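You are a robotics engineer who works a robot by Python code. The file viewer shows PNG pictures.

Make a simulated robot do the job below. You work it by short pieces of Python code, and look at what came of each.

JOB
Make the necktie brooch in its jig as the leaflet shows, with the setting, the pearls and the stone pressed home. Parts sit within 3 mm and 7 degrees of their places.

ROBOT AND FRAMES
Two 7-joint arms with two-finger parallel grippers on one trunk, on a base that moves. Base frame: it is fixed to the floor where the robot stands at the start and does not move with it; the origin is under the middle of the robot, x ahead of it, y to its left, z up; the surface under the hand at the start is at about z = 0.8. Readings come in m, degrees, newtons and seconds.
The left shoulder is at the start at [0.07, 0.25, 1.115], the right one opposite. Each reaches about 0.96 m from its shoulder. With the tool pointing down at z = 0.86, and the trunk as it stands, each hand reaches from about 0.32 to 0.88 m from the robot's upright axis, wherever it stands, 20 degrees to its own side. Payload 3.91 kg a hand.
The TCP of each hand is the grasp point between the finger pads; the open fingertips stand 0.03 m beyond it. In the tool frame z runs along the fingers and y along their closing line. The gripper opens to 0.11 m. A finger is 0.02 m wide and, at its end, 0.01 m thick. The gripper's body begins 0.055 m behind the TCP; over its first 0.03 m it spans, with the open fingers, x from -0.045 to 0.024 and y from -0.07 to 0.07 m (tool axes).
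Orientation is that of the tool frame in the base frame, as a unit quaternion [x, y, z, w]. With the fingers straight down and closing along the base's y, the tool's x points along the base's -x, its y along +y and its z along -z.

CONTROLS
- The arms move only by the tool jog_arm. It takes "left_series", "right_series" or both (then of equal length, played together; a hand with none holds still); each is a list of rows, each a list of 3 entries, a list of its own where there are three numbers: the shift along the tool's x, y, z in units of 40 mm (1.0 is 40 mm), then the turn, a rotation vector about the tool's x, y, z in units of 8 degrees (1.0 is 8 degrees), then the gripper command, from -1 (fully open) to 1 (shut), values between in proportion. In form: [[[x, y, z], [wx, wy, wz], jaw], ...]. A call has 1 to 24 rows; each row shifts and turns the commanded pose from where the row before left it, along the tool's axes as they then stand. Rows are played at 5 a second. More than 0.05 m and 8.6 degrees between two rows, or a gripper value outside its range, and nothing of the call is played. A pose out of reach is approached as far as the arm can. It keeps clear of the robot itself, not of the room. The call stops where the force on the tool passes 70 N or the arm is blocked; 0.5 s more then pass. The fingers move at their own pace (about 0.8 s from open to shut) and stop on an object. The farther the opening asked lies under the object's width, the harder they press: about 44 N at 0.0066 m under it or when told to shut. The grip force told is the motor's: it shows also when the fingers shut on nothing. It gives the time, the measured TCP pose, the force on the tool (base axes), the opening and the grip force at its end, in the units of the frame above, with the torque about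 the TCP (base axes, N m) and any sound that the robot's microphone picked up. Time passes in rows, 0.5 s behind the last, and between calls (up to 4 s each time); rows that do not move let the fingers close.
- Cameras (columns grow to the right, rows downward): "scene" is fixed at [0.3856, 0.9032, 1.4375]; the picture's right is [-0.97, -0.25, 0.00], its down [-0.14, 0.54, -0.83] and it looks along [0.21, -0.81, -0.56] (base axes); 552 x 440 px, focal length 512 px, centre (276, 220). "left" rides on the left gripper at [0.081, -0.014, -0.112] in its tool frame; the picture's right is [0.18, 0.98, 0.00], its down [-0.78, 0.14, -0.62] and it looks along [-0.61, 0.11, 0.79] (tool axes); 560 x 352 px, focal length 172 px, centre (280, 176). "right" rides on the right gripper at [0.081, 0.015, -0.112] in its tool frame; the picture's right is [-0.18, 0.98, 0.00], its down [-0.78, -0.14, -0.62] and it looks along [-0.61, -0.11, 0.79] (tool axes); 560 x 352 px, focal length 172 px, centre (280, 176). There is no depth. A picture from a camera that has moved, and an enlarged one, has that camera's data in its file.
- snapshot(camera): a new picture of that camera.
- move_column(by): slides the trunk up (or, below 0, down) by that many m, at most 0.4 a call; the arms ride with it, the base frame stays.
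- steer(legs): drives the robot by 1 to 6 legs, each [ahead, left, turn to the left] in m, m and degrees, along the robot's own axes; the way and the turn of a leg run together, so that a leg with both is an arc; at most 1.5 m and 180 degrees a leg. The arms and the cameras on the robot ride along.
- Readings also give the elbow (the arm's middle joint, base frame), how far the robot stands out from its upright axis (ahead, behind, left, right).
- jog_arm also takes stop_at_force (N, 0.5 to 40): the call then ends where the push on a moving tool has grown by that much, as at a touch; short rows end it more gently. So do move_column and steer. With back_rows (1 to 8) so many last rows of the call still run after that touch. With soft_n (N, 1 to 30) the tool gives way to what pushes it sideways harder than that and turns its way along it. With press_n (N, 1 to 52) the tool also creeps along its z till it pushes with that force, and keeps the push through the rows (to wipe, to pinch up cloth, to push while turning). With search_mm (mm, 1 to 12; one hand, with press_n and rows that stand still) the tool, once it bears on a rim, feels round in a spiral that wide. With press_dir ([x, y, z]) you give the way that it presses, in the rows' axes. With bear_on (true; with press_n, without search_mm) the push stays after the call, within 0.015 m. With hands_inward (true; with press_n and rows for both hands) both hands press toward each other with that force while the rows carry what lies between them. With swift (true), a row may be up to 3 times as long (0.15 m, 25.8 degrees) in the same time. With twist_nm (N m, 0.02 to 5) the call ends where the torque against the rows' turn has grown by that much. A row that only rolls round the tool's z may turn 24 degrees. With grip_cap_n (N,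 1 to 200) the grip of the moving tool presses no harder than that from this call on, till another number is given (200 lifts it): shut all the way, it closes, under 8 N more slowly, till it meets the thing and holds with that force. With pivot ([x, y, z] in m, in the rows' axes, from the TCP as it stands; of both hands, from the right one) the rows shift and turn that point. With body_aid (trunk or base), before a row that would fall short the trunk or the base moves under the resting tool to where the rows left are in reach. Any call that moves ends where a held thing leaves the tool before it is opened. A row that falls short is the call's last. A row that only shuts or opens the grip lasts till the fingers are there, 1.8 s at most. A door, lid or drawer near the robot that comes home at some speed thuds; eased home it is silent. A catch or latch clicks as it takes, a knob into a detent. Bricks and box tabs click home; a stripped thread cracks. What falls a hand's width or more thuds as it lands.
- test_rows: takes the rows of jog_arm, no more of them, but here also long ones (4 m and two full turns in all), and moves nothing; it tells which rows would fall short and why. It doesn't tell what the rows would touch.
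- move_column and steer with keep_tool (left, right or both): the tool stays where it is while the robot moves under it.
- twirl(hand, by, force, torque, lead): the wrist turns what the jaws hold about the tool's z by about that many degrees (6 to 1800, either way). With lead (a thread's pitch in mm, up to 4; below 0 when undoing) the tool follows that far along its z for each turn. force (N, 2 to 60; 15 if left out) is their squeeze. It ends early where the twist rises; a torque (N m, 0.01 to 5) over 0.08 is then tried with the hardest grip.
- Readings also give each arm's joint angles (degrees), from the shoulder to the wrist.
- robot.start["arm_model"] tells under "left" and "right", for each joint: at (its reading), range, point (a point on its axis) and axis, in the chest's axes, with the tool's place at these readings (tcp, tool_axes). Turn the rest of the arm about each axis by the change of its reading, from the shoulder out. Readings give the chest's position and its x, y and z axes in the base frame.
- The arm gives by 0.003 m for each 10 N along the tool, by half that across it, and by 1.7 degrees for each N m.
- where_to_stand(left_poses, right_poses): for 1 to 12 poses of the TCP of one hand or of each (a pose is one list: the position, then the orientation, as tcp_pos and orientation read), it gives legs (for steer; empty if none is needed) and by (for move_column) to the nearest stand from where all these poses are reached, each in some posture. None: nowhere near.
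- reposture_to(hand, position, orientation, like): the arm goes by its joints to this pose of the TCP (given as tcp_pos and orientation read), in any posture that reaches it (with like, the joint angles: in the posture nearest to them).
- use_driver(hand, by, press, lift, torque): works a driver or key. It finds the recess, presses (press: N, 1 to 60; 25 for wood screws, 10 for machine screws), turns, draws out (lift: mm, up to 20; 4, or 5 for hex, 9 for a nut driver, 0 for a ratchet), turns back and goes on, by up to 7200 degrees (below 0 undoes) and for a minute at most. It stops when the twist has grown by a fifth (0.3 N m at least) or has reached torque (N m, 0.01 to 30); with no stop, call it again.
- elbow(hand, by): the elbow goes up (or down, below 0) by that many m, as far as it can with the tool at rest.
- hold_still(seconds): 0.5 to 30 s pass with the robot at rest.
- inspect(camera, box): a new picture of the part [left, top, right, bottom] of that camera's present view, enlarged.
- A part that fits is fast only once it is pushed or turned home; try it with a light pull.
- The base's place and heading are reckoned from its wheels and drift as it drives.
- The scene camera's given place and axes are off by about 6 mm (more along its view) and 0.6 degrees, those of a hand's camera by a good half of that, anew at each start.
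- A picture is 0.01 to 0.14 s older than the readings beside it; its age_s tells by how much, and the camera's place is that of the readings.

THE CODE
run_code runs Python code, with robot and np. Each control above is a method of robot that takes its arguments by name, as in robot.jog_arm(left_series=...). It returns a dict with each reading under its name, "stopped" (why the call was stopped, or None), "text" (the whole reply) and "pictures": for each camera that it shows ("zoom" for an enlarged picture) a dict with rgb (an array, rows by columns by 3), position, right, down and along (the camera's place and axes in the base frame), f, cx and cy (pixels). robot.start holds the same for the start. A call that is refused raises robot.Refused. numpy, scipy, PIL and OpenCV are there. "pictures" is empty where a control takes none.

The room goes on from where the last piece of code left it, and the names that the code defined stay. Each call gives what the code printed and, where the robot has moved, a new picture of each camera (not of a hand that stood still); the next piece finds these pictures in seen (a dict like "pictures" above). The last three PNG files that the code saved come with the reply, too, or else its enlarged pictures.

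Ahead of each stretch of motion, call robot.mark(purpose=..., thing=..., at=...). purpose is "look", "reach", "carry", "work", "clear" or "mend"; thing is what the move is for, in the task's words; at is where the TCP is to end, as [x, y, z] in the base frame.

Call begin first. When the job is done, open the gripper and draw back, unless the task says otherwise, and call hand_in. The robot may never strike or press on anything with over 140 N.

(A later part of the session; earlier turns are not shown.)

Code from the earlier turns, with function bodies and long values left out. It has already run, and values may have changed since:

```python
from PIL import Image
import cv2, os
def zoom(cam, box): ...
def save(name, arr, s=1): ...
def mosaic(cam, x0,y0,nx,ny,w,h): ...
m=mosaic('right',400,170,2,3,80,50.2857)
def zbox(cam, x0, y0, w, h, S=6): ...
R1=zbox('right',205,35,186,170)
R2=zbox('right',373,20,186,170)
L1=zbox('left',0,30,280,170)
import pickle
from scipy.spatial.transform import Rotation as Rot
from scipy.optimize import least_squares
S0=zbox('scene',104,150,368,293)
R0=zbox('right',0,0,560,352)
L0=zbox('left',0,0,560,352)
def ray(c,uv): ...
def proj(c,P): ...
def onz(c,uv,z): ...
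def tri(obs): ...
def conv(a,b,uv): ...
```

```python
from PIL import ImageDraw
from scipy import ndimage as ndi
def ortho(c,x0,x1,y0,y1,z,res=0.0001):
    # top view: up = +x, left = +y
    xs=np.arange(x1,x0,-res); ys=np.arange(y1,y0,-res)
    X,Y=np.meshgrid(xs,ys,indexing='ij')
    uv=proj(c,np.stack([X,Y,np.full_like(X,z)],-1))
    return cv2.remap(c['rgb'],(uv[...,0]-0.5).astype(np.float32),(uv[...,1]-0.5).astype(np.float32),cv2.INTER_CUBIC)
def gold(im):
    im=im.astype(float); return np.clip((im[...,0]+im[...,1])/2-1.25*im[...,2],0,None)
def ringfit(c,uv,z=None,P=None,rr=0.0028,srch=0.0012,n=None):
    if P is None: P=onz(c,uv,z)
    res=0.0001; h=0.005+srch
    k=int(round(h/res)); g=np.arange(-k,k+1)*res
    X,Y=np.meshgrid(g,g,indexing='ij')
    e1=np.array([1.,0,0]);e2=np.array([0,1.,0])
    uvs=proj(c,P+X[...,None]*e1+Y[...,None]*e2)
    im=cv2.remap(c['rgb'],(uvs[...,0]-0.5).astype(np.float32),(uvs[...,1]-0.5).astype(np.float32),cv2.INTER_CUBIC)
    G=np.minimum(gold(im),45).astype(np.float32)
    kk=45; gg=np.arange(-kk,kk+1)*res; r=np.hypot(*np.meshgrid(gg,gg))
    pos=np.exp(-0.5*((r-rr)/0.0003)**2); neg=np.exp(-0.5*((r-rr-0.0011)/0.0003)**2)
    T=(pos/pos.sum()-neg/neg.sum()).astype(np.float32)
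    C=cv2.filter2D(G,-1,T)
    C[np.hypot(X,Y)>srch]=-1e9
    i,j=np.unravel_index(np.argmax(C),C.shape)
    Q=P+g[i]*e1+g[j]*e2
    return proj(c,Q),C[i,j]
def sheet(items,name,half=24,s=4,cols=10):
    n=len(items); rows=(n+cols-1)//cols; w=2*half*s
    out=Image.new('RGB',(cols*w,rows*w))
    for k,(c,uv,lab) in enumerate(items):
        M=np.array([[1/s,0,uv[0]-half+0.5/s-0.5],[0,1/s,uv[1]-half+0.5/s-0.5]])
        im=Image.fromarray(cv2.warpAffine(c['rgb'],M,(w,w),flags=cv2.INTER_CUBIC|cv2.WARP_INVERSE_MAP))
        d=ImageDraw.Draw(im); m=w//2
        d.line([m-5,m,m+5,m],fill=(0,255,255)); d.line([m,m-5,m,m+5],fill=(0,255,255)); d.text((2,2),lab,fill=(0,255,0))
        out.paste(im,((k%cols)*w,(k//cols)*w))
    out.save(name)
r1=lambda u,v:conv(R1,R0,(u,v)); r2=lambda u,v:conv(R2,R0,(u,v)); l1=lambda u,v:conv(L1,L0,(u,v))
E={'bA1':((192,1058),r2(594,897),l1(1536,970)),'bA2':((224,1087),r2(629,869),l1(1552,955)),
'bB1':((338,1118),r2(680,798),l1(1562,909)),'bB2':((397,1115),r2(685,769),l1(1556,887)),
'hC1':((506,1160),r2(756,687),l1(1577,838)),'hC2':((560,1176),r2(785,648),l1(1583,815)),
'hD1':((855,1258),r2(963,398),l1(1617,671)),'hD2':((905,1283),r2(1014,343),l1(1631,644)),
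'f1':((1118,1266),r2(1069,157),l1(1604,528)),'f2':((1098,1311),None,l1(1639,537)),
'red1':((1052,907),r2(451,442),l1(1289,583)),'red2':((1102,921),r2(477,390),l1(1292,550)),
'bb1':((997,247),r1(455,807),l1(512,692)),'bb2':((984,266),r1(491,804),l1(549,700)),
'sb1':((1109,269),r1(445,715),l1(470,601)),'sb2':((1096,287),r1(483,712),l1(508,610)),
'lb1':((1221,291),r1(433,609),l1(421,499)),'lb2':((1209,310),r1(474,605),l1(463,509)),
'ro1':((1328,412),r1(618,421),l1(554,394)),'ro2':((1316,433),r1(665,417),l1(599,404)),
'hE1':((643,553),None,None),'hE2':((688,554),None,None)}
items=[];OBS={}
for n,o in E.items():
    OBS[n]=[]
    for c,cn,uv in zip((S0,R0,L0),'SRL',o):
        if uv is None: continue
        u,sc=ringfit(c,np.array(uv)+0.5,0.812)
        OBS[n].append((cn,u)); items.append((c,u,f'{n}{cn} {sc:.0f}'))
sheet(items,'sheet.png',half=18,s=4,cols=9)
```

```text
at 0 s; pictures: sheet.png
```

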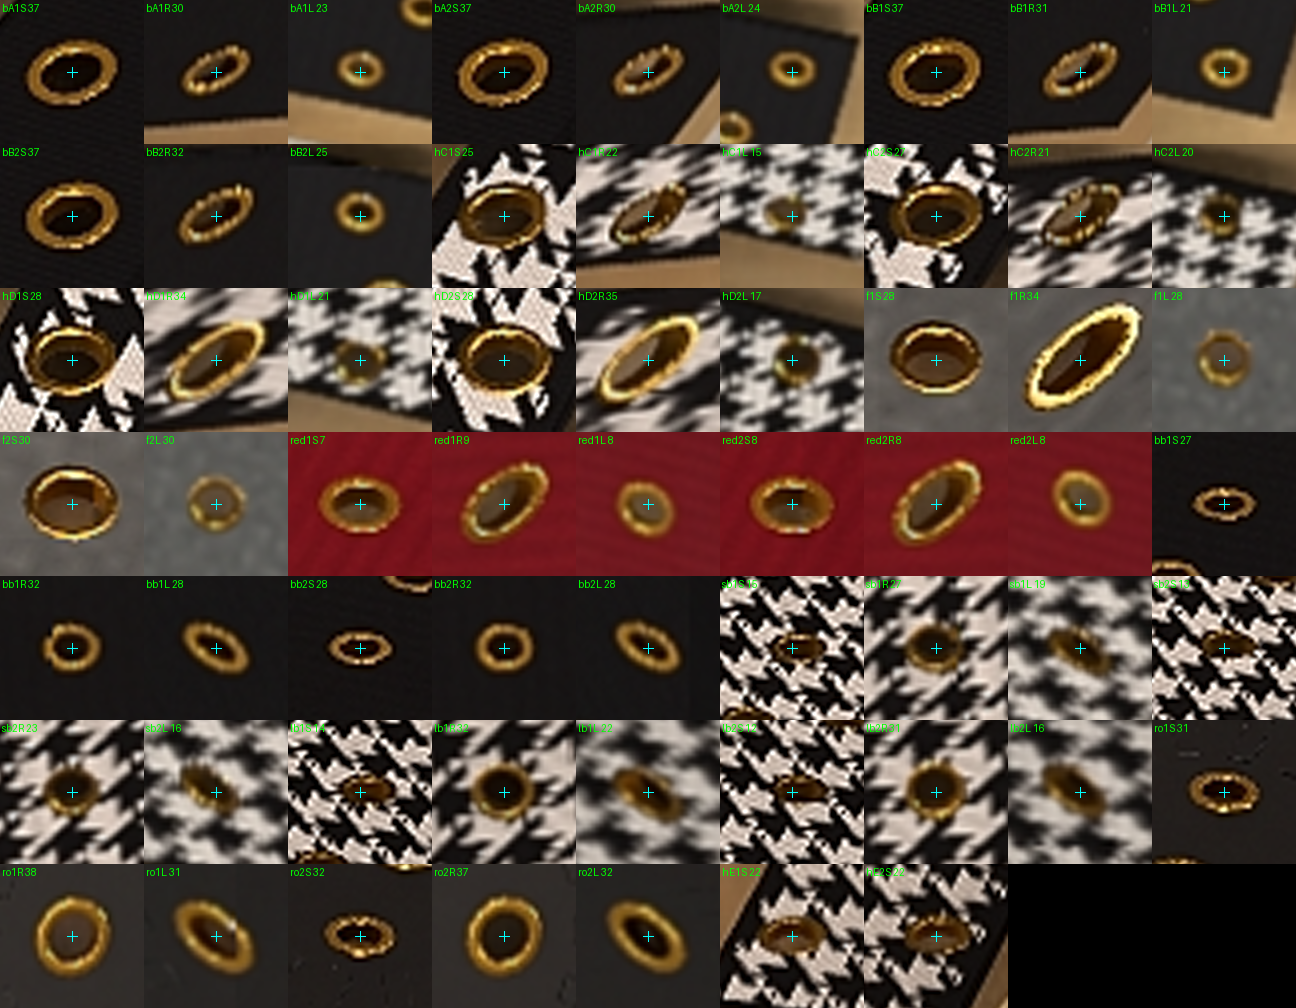

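```python
X={'jFL':((644,652),r2(181,872),None),'jNL':((1316,814),r2(447,221),l1(1160,410)),'jFR':((855,381),r1(762,814),l1(801,780)),
'jNR':(None,r1(830,198),l1(653,276)),
'sFR':((862,500),None,l1(943,758)),'sNR':((897,506),None,l1(940,736)),'sNL':((857,563),None,l1(1021,752)),'sFL':((822,557),None,l1(1023,774)),
'p1':((825,981),r2(716,561),l1(1450,727)),'p2':((876,963),r2(697,533),l1(1425,703)),
'bdFR':((914,133),r1(272,932),l1(368,764)),'bdNR':((1650,266),r1(62,163),None),'bdFL':((50,1139),r2(615,924),l1(1583,998)),
'wp1':((684,1197),r2(828,557),l1(1585,757)),'dp1':((520,745),r2(235,888),l1(1262,888)),
'wp2':((843,226),r1(471,916),l1(572,801)),'wp3':((1132,196),r1(294,748),l1(316,586)),
'wp4':(None,r1(587,229),l1(468,218)),'dp2':(None,r1(701,216),l1(579,248)),
'stone':((1412,221),r1(202,480),l1(105,292)),
}
items=[]
for n,o in X.items():
    OBS[n]=[]
    for c,cn,uv in zip((S0,R0,L0),'SRL',o):
        if uv is None: continue
        u=np.array(uv)+0.5
        OBS[n].append((cn,u)); items.append((c,u,f'{n}{cn}'))
sheet(items,'sheet.png',half=24,s=3,cols=9)
CAM={'S':S0,'R':R0,'L':L0}
def pert(c,p):
    # p: shift (cam axes), rotvec (cam axes)
    A=np.stack([c['right'],c['down'],c['along']],1)
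    U,_,Vt=np.linalg.svd(A); A=U@Vt
    B=A@Rot.from_rotvec(p[3:6]).as_matrix()
    d=dict(c); d['position']=c['position']+A@p[:3]; d['right'],d['down'],d['along']=B.T
    return d
names=[n for n in OBS if len(OBS[n])>=2]
P0=np.array([tri([(CAM[cn],u) for cn,u in OBS[n]])[0] for n in names])
def res(x):
    cs={k:pert(CAM[k],x[6*i:6*i+6]) for i,k in enumerate('SRL')}
    P=x[18:].reshape(-1,3); r=[]
    for n,p in zip(names,P):
        w=1/0.5 if n in E else 1/1.5
        for cn,u in OBS[n]: r+=list((proj(cs[cn],p)-u)*w)
    r+=list(x[0:3]/np.array([.004,.004,.008]))+list(x[3:6]/np.radians(.45))
    for i in (1,2): r+=list(x[6*i:6*i+3]/.0022)+list(x[6*i+3:6*i+6]/np.radians(.25))
    # level constraints
    d=dict(zip(names,P))
    grp=['bA1','bA2','bB1','bB2','hC1','hC2','hD1','hD2','bb1','bb2','sb1','sb2','lb1','lb2']
    zm=np.mean([d[g][2] for g in grp])
    r+=[(d[g][2]-zm)/0.0004 for g in grp]
    grp=['jFL','jNL','jFR','jNR','sFR','sNR','sNL','sFL']
    zm=np.mean([d[g][2] for g in grp])
    r+=[(d[g][2]-zm)/0.0001 for g in grp]
    return np.array(r)
sol=least_squares(res,np.r_[np.zeros(18),P0.ravel()],x_scale=1e-3,loss='soft_l1')
print(sol.cost, len(sol.fun))
for i in range(3): print(sol.x[6*i:6*i+3]*1000,np.degrees(sol.x[6*i+3:6*i+6]))
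PT=dict(zip(names,sol.x[18:].reshape(-1,3)))
CS={k:pert(CAM[k],sol.x[6*i:6*i+6]) for i,k in enumerate('SRL')}
for n in names: print(n,PT[n],[np.round(proj(CS[cn],PT[n])-u,1).tolist() for cn,u in OBS[n]])
for a in ['bA','bB','hC','hD','f','red','bb','sb','lb','ro','p']:
    d=PT[a+'1']-PT[a+'2']; print(a,np.linalg.norm(d[:2]),np.degrees(np.arctan2(d[1],d[0])))
```

```text
37.305684533757 260
[-2.5178  0.7744 -9.9683] [ 0.4447  0.1272 -0.8818]
[ 1.123  -1.3316  0.9718] [0.107  0.1033 0.3135]
[-2.4103  0.3334 -1.8915] [ 0.2309  0.0484 -0.1172]
bA1 [0.7681 0.3639 0.818 ] [[0.1, -0.0], [-0.0, 0.0], [0.2, 0.1]]
bA2 [0.7543 0.3719 0.818 ] [[0.0, -0.0], [-0.0, 0.1], [0.1, 0.0]]
bB1 [0.7183 0.3741 0.8181] [[-0.1, -0.1], [-0.0, 0.1], [0.2, -0.4]]
bB2 [0.7033 0.3689 0.8181] [[0.0, -0.1], [-0.0, 0.2], [0.2, -0.3]]
hC1 [0.6677 0.3762 0.8181] [[-0.1, 0.1], [0.2, 0.0], [-1.4, -0.3]]
hC2 [0.6517 0.3776 0.818 ] [[0.0, 0.2], [0.1, 0.1], [-0.6, 0.0]]
hD1 [0.5657 0.3834 0.8182] [[0.2, 0.1], [-0.0, -0.0], [-0.1, 0.8]]
hD2 [0.5506 0.388  0.8182] [[0.3, -0.1], [-0.2, 0.0], [1.5, 0.3]]
f1 [0.4986 0.3679 0.8185] [[-0.5, -0.3], [-0.1, -0.4], [0.3, -0.2]]
f2 [0.4999 0.3837 0.8185] [[0.0, 0.0], [-0.0, 0.0]]
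red1 [0.5525 0.2288 0.8106] [[0.1, 0.2], [-0.0, -0.1], [-0.3, 1.4]]
red2 [0.5367 0.2308 0.8108] [[-0.0, -0.2], [-0.0, 0.2], [0.5, -0.9]]
bb1 [ 0.6729 -0.1432  0.8182] [[-0.3, -0.0], [-0.0, -0.4], [-0.1, 0.0]]
bb2 [ 0.6744 -0.1275  0.8181] [[-0.4, -0.0], [0.1, -0.2], [-0.2, -0.2]]
sb1 [ 0.6252 -0.139   0.8182] [[1.0, 0.1], [-0.2, 0.1], [0.2, 0.9]]
sb2 [ 0.6269 -0.1231  0.8179] [[-0.7, 0.0], [0.3, -0.0], [-0.4, -0.5]]
lb1 [ 0.5775 -0.1349  0.8181] [[1.4, -0.1], [-0.2, 0.1], [0.3, 0.4]]
lb2 [ 0.5792 -0.1189  0.818 ] [[0.3, 0.1], [0.1, 0.5], [-0.0, -0.1]]
ro1 [ 0.5201 -0.0578  0.8185] [[-0.1, 0.1], [0.1, 0.2], [-0.1, -0.2]]
ro2 [ 0.5216 -0.0419  0.8185] [[-0.1, 0.0], [0.0, 0.0], [-0.0, -0.2]]
jFL [0.7073 0.1675 0.8303] [[-0.9, 0.4], [-1.0, -2.9]]
jNL [0.4799 0.1871 0.8303] [[0.2, -0.4], [1.1, -0.1], [-1.9, 1.3]]
jFR [ 0.6919 -0.011   0.8303] [[-1.0, -0.3], [-0.3, -1.3], [0.0, -0.3]]
jNR [0.464  0.009  0.8303] [[0.4, 0.9], [-0.0, -1.3]]
sFR [0.6654 0.0627 0.8303] [[-0.0, -1.1], [0.8, -0.5]]
sNR [0.6524 0.0638 0.8303] [[-0.6, 0.5], [-0.5, -0.7]]
sNL [0.6553 0.1006 0.8303] [[-0.2, 0.7], [-0.6, -0.1]]
sFL [0.6681 0.0996 0.8303] [[-0.1, -0.9], [0.7, -0.5]]
p1 [0.5984 0.3082 0.8399] [[-0.1, 0.7], [0.2, -0.4], [-2.7, 0.9]]
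p2 [0.587  0.2969 0.8397] [[-0.5, 0.2], [0.2, -0.3], [-0.9, -0.2]]
bdFR [ 0.7404 -0.2502  0.8073] [[0.6, -0.3], [-0.4, 0.2], [0.7, 0.2]]
bdNR [ 0.4139 -0.2208  0.8084] [[-0.2, -0.0], [-0.0, -0.1]]
bdFL [0.7971 0.3943 0.8077] [[0.1, 0.4], [0.1, -0.3], [-1.0, 1.2]]
wp1 [0.6171 0.3743 0.8165] [[0.1, 0.1], [0.0, 0.1], [-0.2, 0.1]]
dp1 [0.7357 0.2059 0.8149] [[0.0, 0.5], [0.2, 0.1], [-0.8, 0.3]]
wp2 [ 0.7406 -0.1478  0.8151] [[0.0, -0.2], [-0.2, -1.1], [0.0, 1.0]]
wp3 [ 0.6309 -0.2066  0.8155] [[0.4, -0.6], [-0.3, -0.1], [0.6, 0.2]]
wp4 [ 0.4603 -0.0624  0.8165] [[-0.1, -0.4], [-0.0, 0.5]]
dp2 [ 0.4635 -0.0267  0.816 ] [[-0.0, -0.1], [-0.0, 0.1]]
stone [ 0.5114 -0.206   0.8225] [[1.3, -0.4], [-0.6, -0.9], [0.4, 4.6]]
bA 0.01597401204719414 -30.05269132234927
bB 0.01595285437441988 19.10257011005763
hC 0.016011859004694633 -5.047302763205993
hD 0.01581886697838547 -16.93091085919123
f 0.015850730797708573 -94.77847249822618
red 0.015909147879149238 -7.056455644693098
bb 0.015820655000234 -95.42999289864863
sb 0.01601122761499954 -95.95749237581677
lb 0.016024850614402703 -96.16118276223939
ro 0.015963379716731015 -95.05598038253326
p 0.01601188828630041 44.69900907370407
at 0 s; pictures: sheet.png
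```

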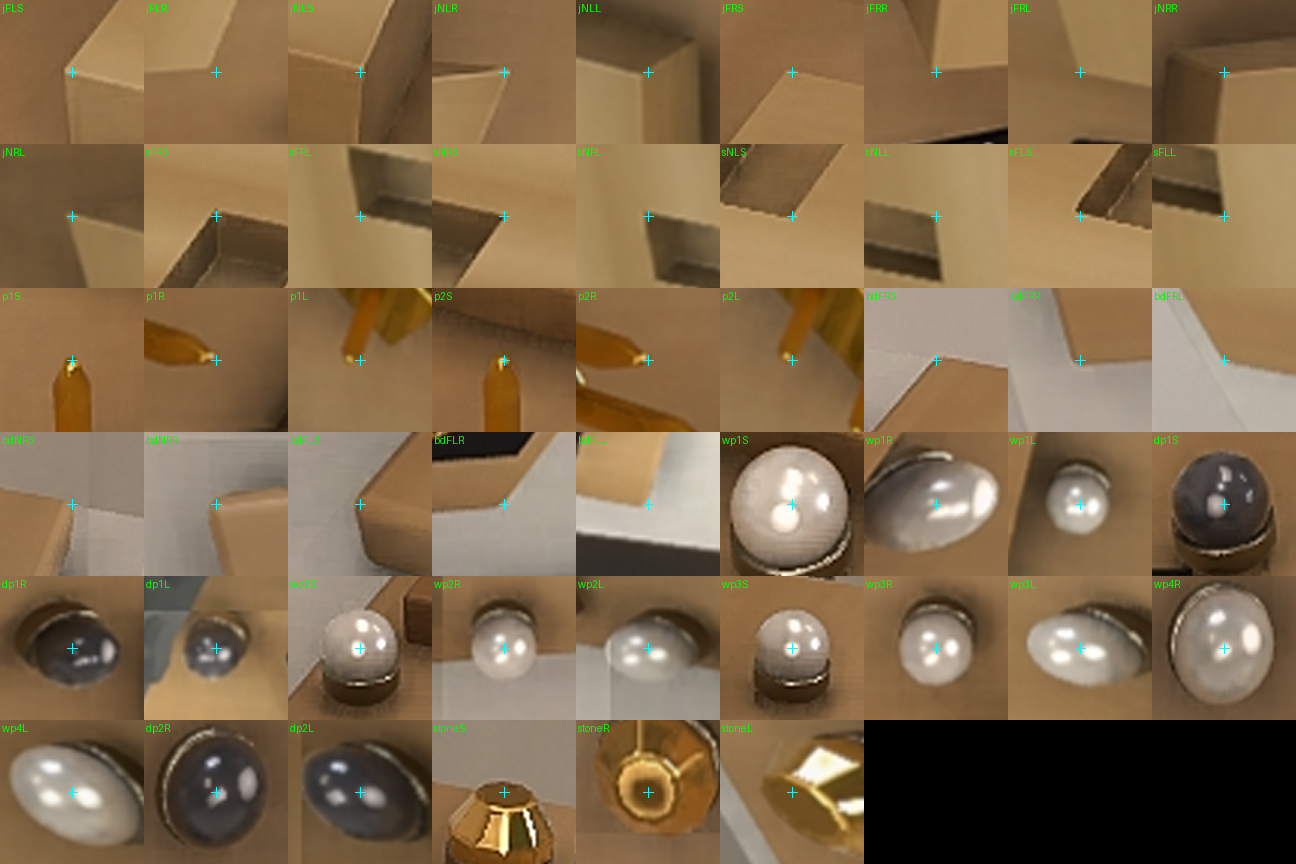

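```python
def topview(c,x0,x1,y0,y1,z,res,name,grid=0.02):
    im=Image.fromarray(ortho(c,x0,x1,y0,y1,z,res)); d=ImageDraw.Draw(im)
    for x in np.arange(np.ceil(x0/grid)*grid,x1,grid):
        v=(x1-x)/res; d.line([0,v,10,v],fill=(0,255,255)); d.text((12,v-5),f'{x:.3f}',fill=(0,255,255))
    for y in np.arange(np.ceil(y0/grid)*grid,y1,grid):
        u=(y1-y)/res; d.line([u,0,u,10],fill=(0,255,255)); d.text((u-12,12),f'{y:.3f}',fill=(0,255,255))
    if name: im.save(name)
    return im
topview(CS['S'],0.42,0.80,-0.26,0.42,0.818,0.0004,'top.png')
LF=zbox('scene',0,105,184,293)
# leaflet homography: panel grid corners (from the first mosaic, same origin)
src=np.float32([[278,390],[697,126],[1097,780],[363,1606]])
# grid: col3|4 top, col 6 right top, bottom right, bottom left ; panels 6 x 3
W_,H_=420,500
dst=np.float32([[3*W_,0],[6*W_,0],[6*W_,3*H_],[0,3*H_]])
Hm=cv2.getPerspectiveTransform(src,dst)
lf=cv2.warpPerspective(LF['rgb'],Hm,(6*W_,3*H_),flags=cv2.INTER_CUBIC)
save('lfA.png',lf[:,:3*W_+20]); save('lfB.png',lf[:,3*W_-20:])
```

```text
at 0 s; pictures: top.png, lfA.png, lfB.png
```

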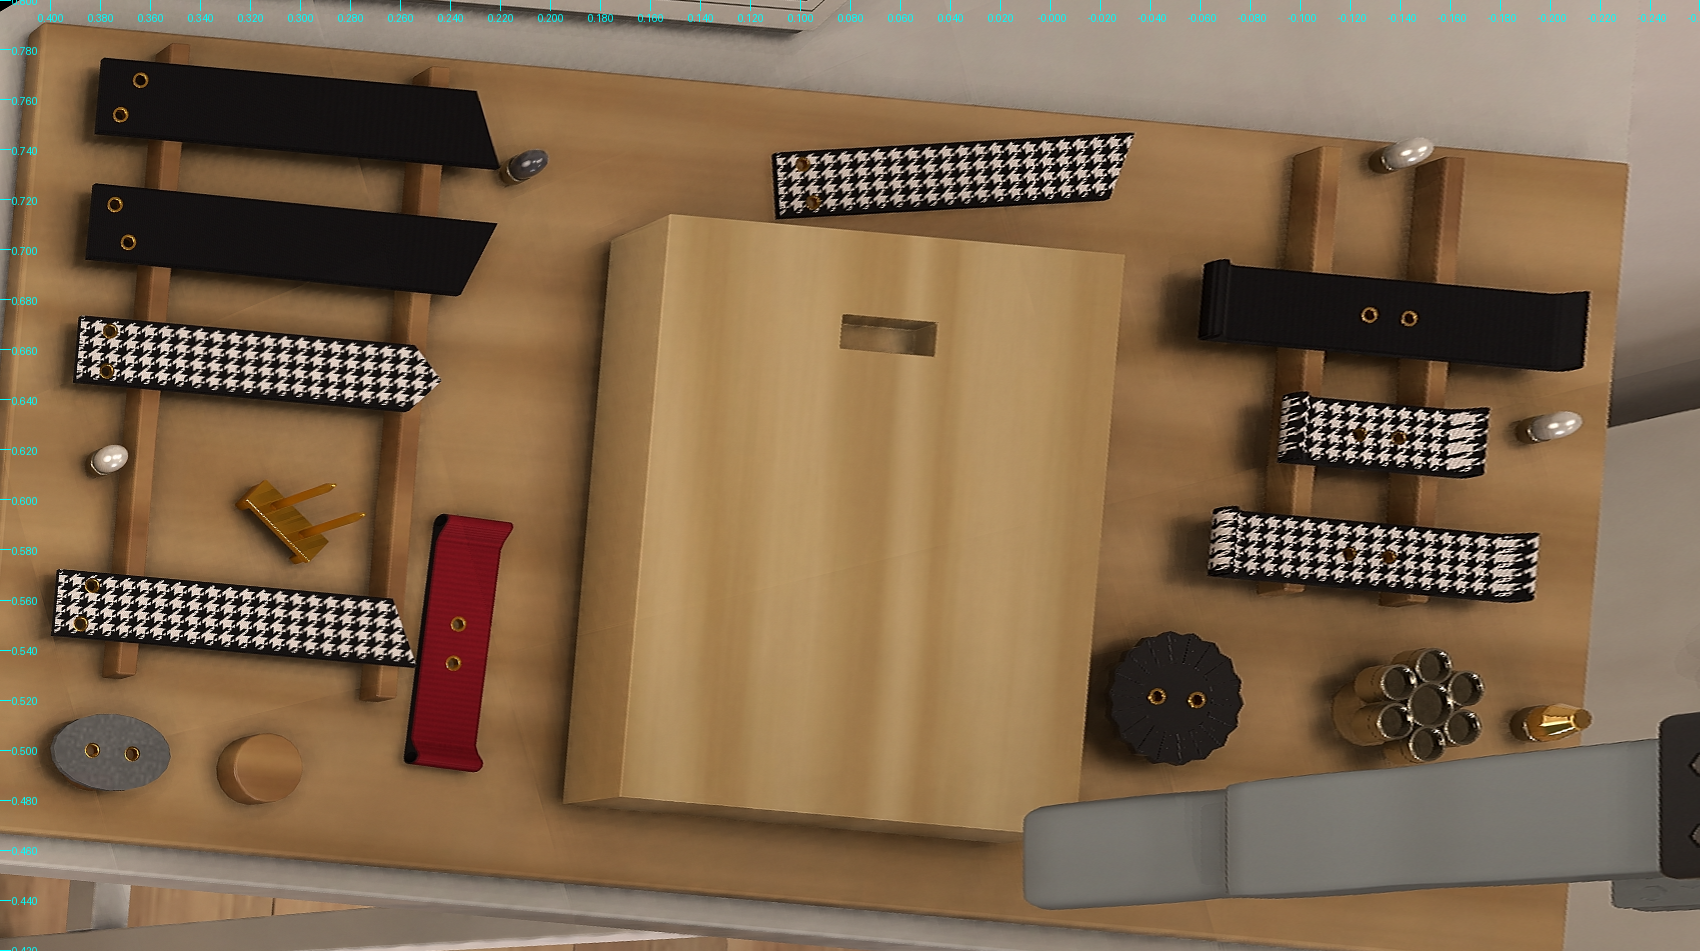

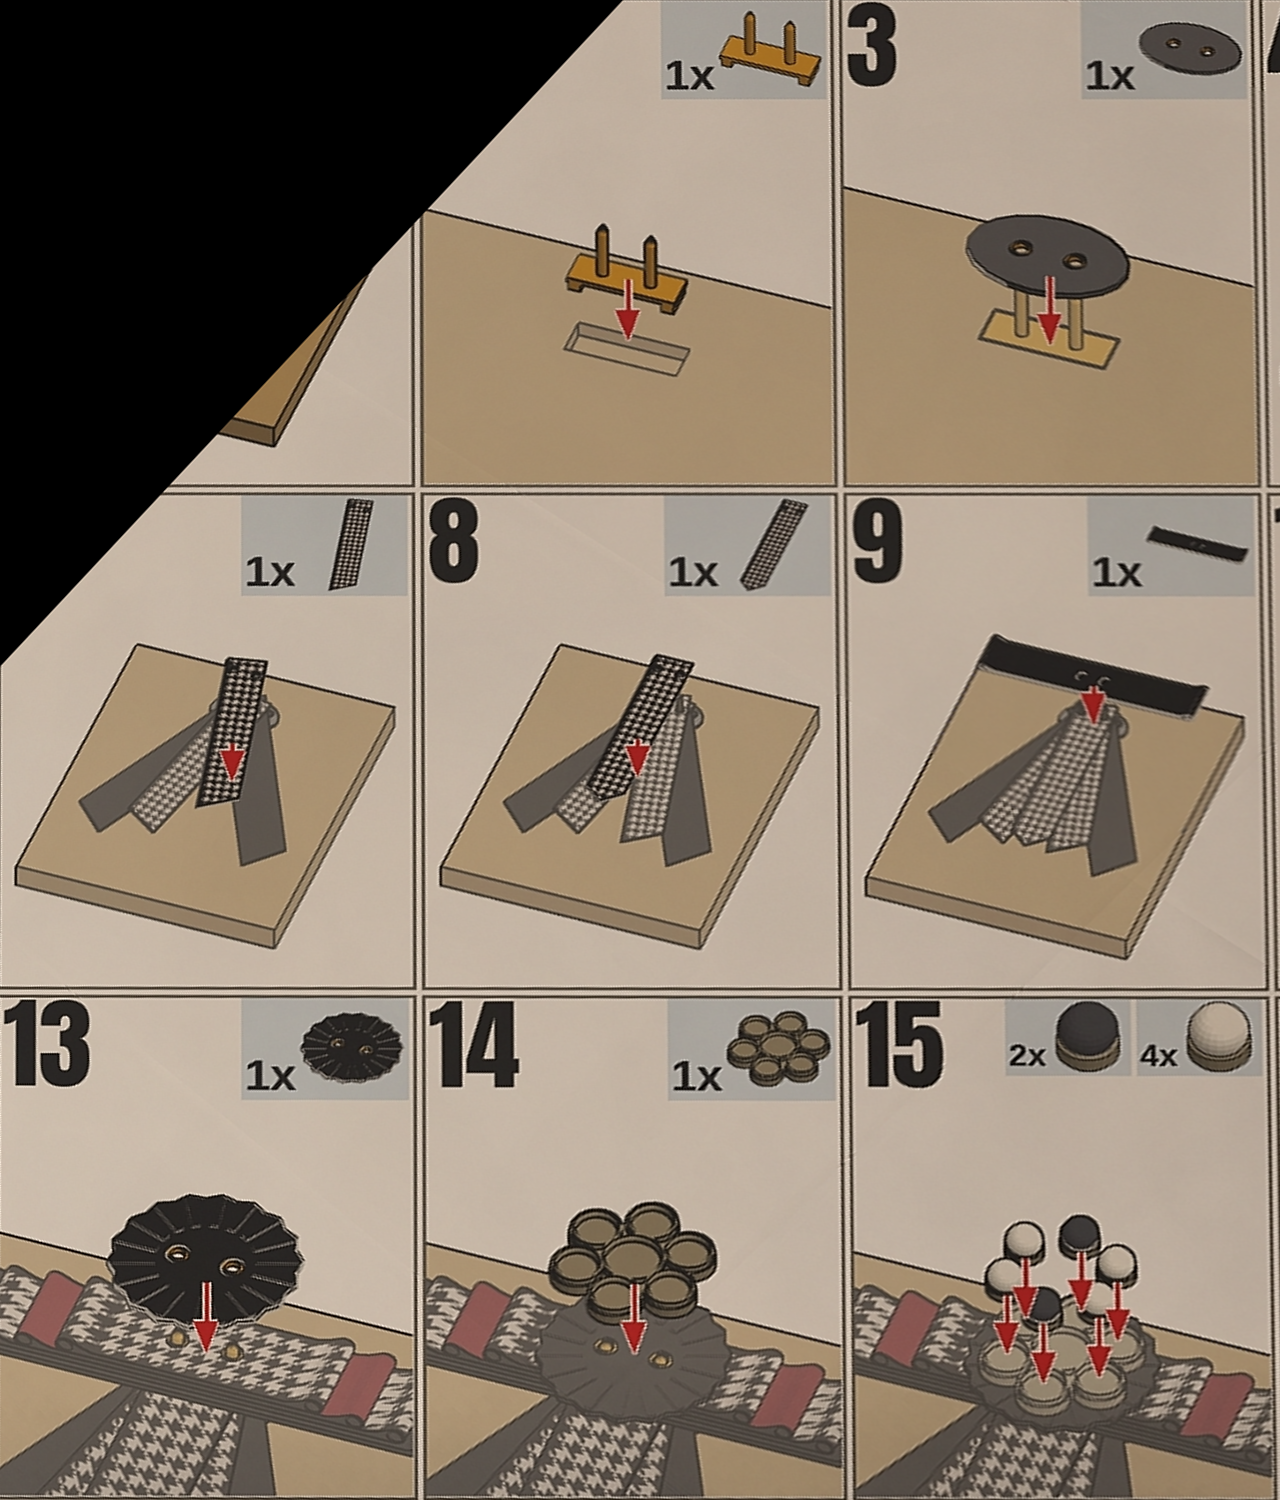

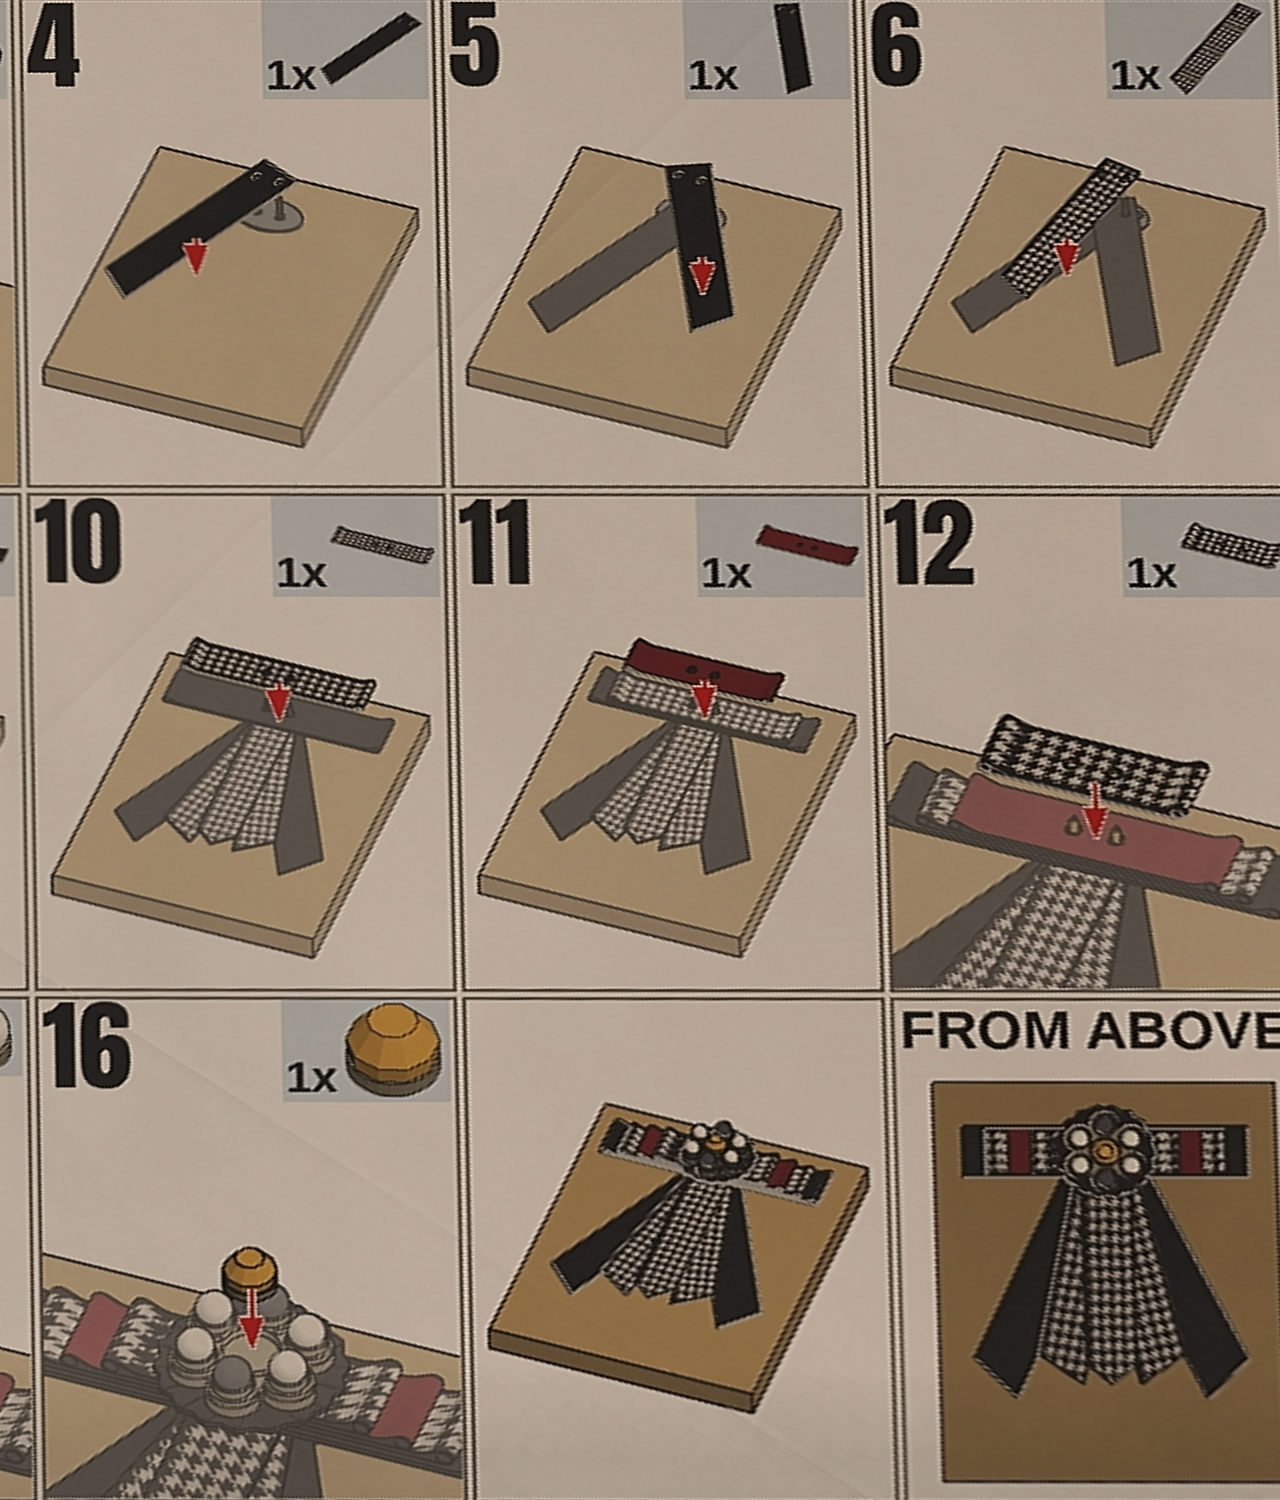

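```python
def crop(c,uv,half,s,grid=10,pts=None,hh=None):
    hh=hh or half
    x0=int(round(uv[0]-half));y0=int(round(uv[1]-hh))
    M=np.array([[1/s,0,x0+0.5/s-0.5],[0,1/s,y0+0.5/s-0.5]])
    im=Image.fromarray(cv2.warpAffine(c['rgb'],M,(int(2*half*s),int(2*hh*s)),flags=cv2.INTER_CUBIC|cv2.WARP_INVERSE_MAP))
    d=ImageDraw.Draw(im)
    if grid:
        for x in range((x0//grid+1)*grid,x0+2*half,grid):
            d.line([(x-x0)*s,0,(x-x0)*s,6],fill=(0,255,255))
            if x%(2*grid)==0: d.text(((x-x0)*s-10,7),str(x),fill=(0,255,255))
        for y in range((y0//grid+1)*grid,y0+2*hh,grid):
            d.line([0,(y-y0)*s,6,(y-y0)*s],fill=(0,255,255))
            if y%(2*grid)==0: d.text((8,(y-y0)*s-5),str(y),fill=(0,255,255))
    if pts is not None:
        for p in pts:
            u,v=(p[0]-x0)*s,(p[1]-y0)*s
            d.ellipse([u-1.2,v-1.2,u+1.2,v+1.2],fill=(0,255,0))
    return im
def tile(ims,name,cols=2):
    w=max(i.width for i in ims);h=max(i.height for i in ims); rows=(len(ims)+cols-1)//cols
    o=Image.new('RGB',(cols*w,rows*h))
    for k,i in enumerate(ims): o.paste(i,((k%cols)*w,(k//cols)*h))
    o.save(name)
bc=(PT['p1']+PT['p2'])/2-[0,0,0.016]
def barpts(c0,ang,L=0.036,W=0.012,z=None):
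    a=np.array([np.cos(ang),np.sin(ang),0]);b=np.array([-a[1],a[0],0])
    return np.array([c0+sa*a*L/2+sb*b*W/2 for sa in(-1,1) for sb in(-1,1)])
ims=[crop(CS[k],proj(CS[k],bc),80,4) for k in 'SRL']+[crop(CS['S'],(860,530),80,4)]
tile(ims,'bar.png')
sc=np.array([0.515,-0.14,0.82])
ims=[crop(CS[k],proj(CS[k],sc),100,3.2) for k in 'SRL']+[crop(CS['S'],(1075,915),200,1.6,grid=20)]
tile(ims,'set.png')
print(robot.start['text'])
print({k:v for k,v in robot.start.items() if 'tcp' in k or 'orient' in k})
```

```text
time: 0.0
left_tcp_pos: [0.4215, 0.3878, 1.1541]
left_orientation: [0.0, 1.0, 0.0, -0.001]
left_ft_force: [0.9, -0.1, 0.3]
left_ft_torque: [-0.01, 0.01, -0.03]
left_gripper_width: 0.1101
left_grasp_force: 0.1
left_joint angles: [117.8, 73.2, -83.2, 116.8, 113.9, -115.3, 49.6]
left_elbow: [0.1907, 0.6248, 1.1788]
right_tcp_pos: [0.4888, -0.1127, 1.081]
right_orientation: [0.0, 1.0, 0.0, -0.001]
right_ft_force: [0.1, 0.5, -0.5]
right_ft_torque: [-0.02, 0.04, 0.02]
right_gripper_width: 0.1102
right_grasp_force: 0.1
right_joint angles: [92.4, 32.9, -67.7, 112.2, -78.8, 110.9, -98.2]
right_elbow: [0.4147, -0.4549, 1.1376]
trunk travel left (down, up): [-0.55, 0.39]
robot x, y, heading: [-0.002, -0.0001, 0.1]
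stands out: [0.533, 0.29, 0.703, 0.529]
chest position: [0.0032, 0.001, 1.1142]
chest axes: [[1.0, 0.0, -0.0033], [0.0, 1.0, -0.001], [0.0033, 0.001, 1.0]]
{'left_tcp_pos': [0.4215, 0.3878, 1.1541], 'left_orientation': [0.0, 1.0, 0.0, -0.001], 'right_tcp_pos': [0.4888, -0.1127, 1.081], 'right_orientation': [0.0, 1.0, 0.0, -0.001]}
at 0 s; pictures: bar.png, set.png
```

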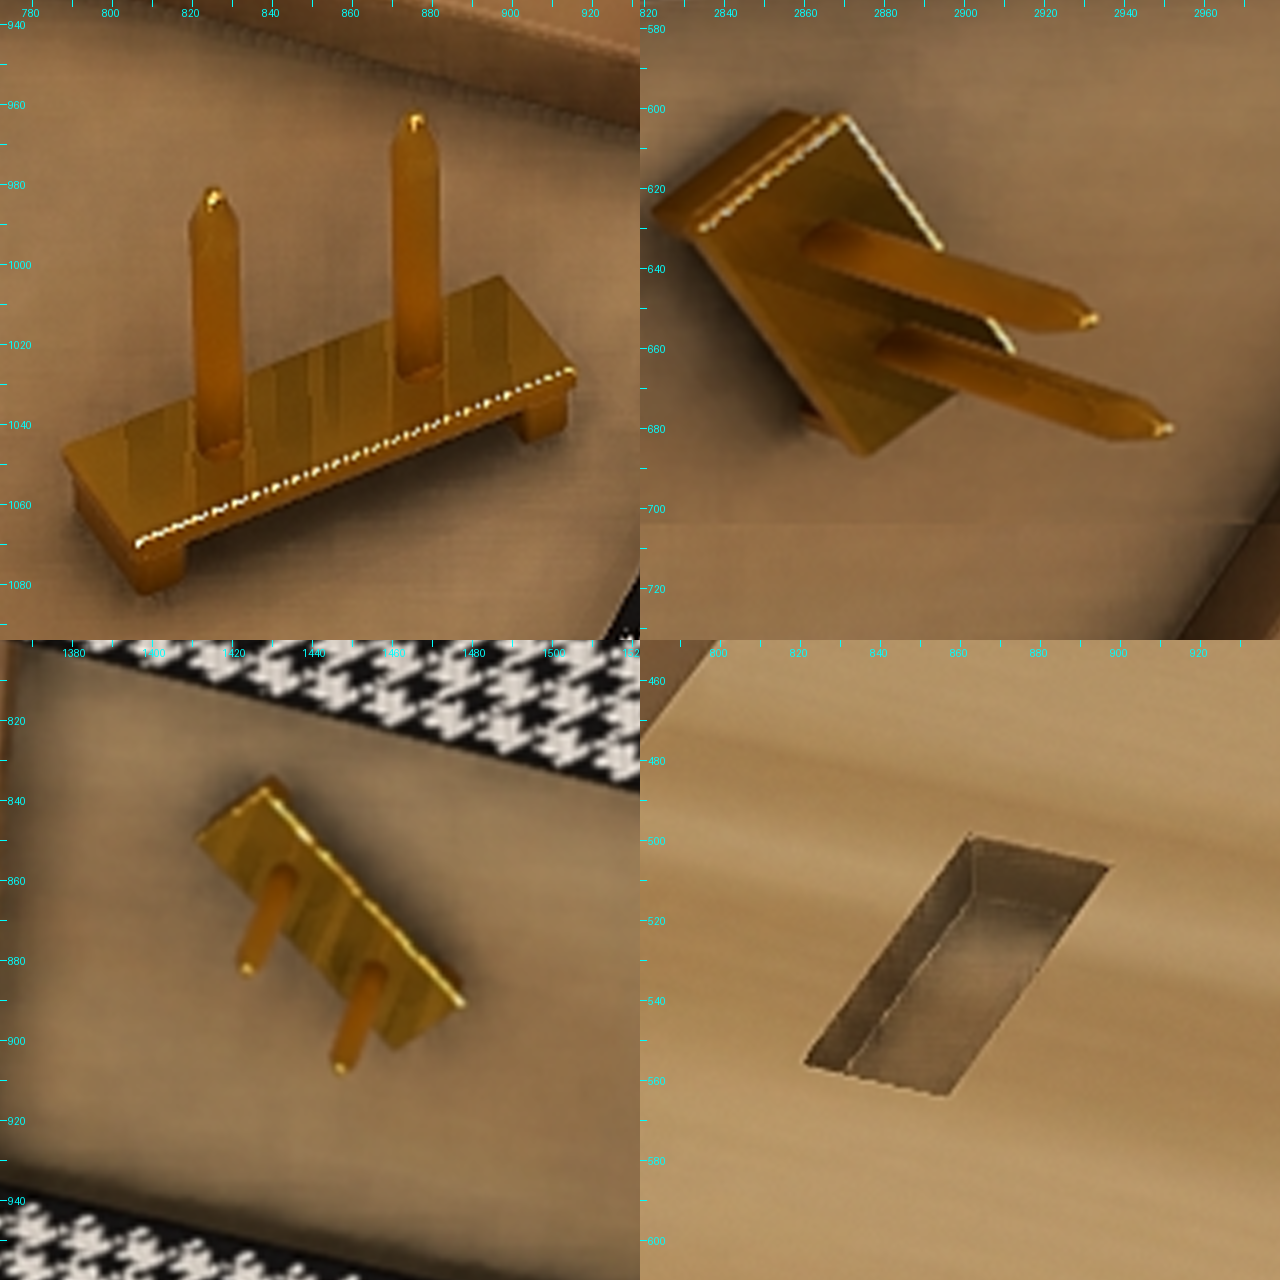

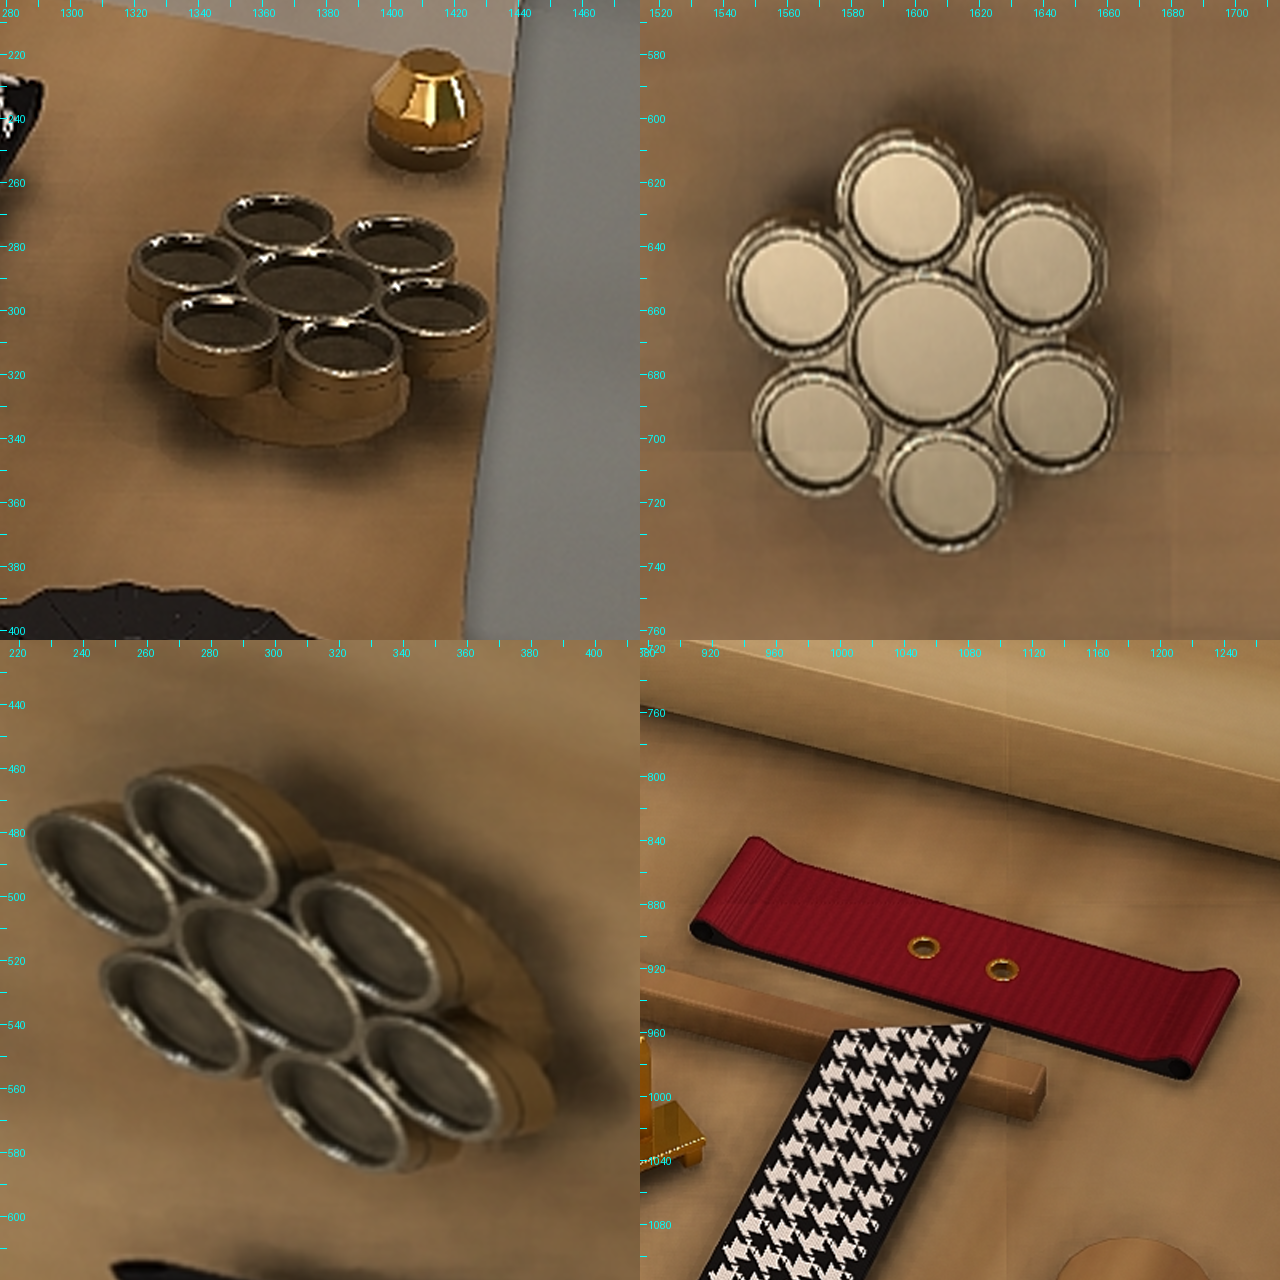

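```python
Y={'barA':((787.5,1046.5),(2875,687),(1461,902)),'barB':((897,1002.5),(2834,630),(1411,849.5)),'barC':((916,1026),(2870,602),(1429,837)),'barD':((806,1070),None,(1478,890)),
'c0':((1375,292),(1604,673),(299,525)),'cN':((1413,298),(1596,626),(278,482.5)),'cNL':((1385,312),(1638,647),(329,514)),'cFL':((1347,304),(1644,691),(350,556)),
'cF':((1336,284),(1609,717),(320,567)),'cFR':((1365,272),(1569,698),(269,536)),'cNR':((1402,280),(1561,654),(246,494))}
for n,o in Y.items():
    OBS[n]=[(k,np.array(u,float)) for k,u in zip('SRL',o) if u is not None]
    P,e=tri([(CS[k],u) for k,u in OBS[n]]); PT[n]=P; print(n,P,e)
for a,b in ('AB','BC','CD','DA'):
    d=PT['bar'+a]-PT['bar'+b]; print(a,b,np.linalg.norm(d),np.degrees(np.arctan2(d[1],d[0])))
# foot bottom, slot depth, post dia
def zbelow(c,P,uv):
    zs=np.linspace(-0.03,0.03,1201); e=np.linalg.norm(proj(c,P+zs[:,None]*[0,0,1])-uv,axis=1); return zs[e.argmin()],e.min()
print('foot',zbelow(CS['S'],PT['barD'],(808,1083)),'plate',zbelow(CS['S'],PT['barC'],(916,1030.5)))
print('slot',zbelow(CS['S'],PT['sFR'],(863,515)),'jig',zbelow(CS['S'],PT['jNL'],(1312,860)))
print('post dia',12/3070*np.linalg.norm(PT['p1']-CS['S']['position']))
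print('set h',zbelow(CS['S'],onz(CS['S'],(1385,319.5),PT['c0'][2]),(1385,333)))
for n in ['cN','cNL','cFL','cF','cFR','cNR']:
    d=PT[n]-PT['c0']; print(n,np.linalg.norm(d[:2]),np.degrees(np.arctan2(d[1],d[0])))
save('lf.png',L0['rgb'][700:1500,1000:2400]); save('rf.png',R0['rgb'][700:1500,1000:2400])
```

```text
barA [0.6094 0.3106 0.8143] [array([0.6, 0.4]), array([-0.2, -0.1]), array([-0. ,  0.5])]
barB [0.5844 0.2855 0.8148] [array([0.6, 0.4]), array([-0.1,  0.2]), array([-0.1,  0.3])]
barC [0.5763 0.2935 0.8147] [array([0.2, 1.2]), array([ 0.7, -0.1]), array([-0.7,  0.3])]
barD [0.6011 0.3185 0.8145] [array([1. , 0.9]), array([-0.3,  0.7])]
c0 [ 0.5171 -0.144   0.8225] [array([0.2, 0.2]), array([-0.,  0.]), array([-0. ,  0.3])]
cN [ 0.5016 -0.1431  0.8225] [array([0.4, 0.9]), array([0.6, 1.5]), array([-1.7, -0.8])]
cNL [ 0.5107 -0.1304  0.8221] [array([0.3, 0.1]), array([-0. ,  0.2]), array([0.2, 0.2])]
cFL [ 0.5261 -0.1314  0.8224] [array([0.4, 0.7]), array([0.2, 0.5]), array([-0.7,  0.1])]
cF [ 0.533  -0.1458  0.8223] [array([0.7, 0.8]), array([0.1, 0.5]), array([-0.6,  0.5])]
cFR [ 0.5235 -0.1583  0.8225] [array([0.3, 0.6]), array([0.2, 0.4]), array([-0.7, -0. ])]
cNR [ 0.5083 -0.1574  0.8221] [array([ 0.3, -0.2]), array([0.1, 0.8]), array([ 0.4, -0.5])]
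A B 0.03547623677700968 45.133679098881295
B C 0.011362351088468241 -44.77190055089207
C D 0.03520232242088344 -134.7346550290236
D A 0.011449694720295002 136.5837275206529
foot (np.float64(-0.004750000000000001), np.float64(0.5623743312784912)) plate (np.float64(-0.0013000000000000025), np.float64(0.2364011420020394))
slot (np.float64(-0.006700000000000001), np.float64(0.20055321475835988)) jig (np.float64(-0.01855), np.float64(0.8079519049209567))
post dia 0.0034368391498368896
set h (np.float64(-0.006150000000000003), np.float64(1.2098056693352348))
cN 0.015521413386812831 176.3970501741747
cNL 0.015015024235157333 115.03245694511273
cFL 0.015512812730645744 54.64003499704044
cF 0.01596808731635713 -6.390776702393226
cFR 0.01569169167743663 -65.68454165080193
cNR 0.015985374740337087 -123.14491266924695
at 0 s; pictures: lf.png, rf.png
```

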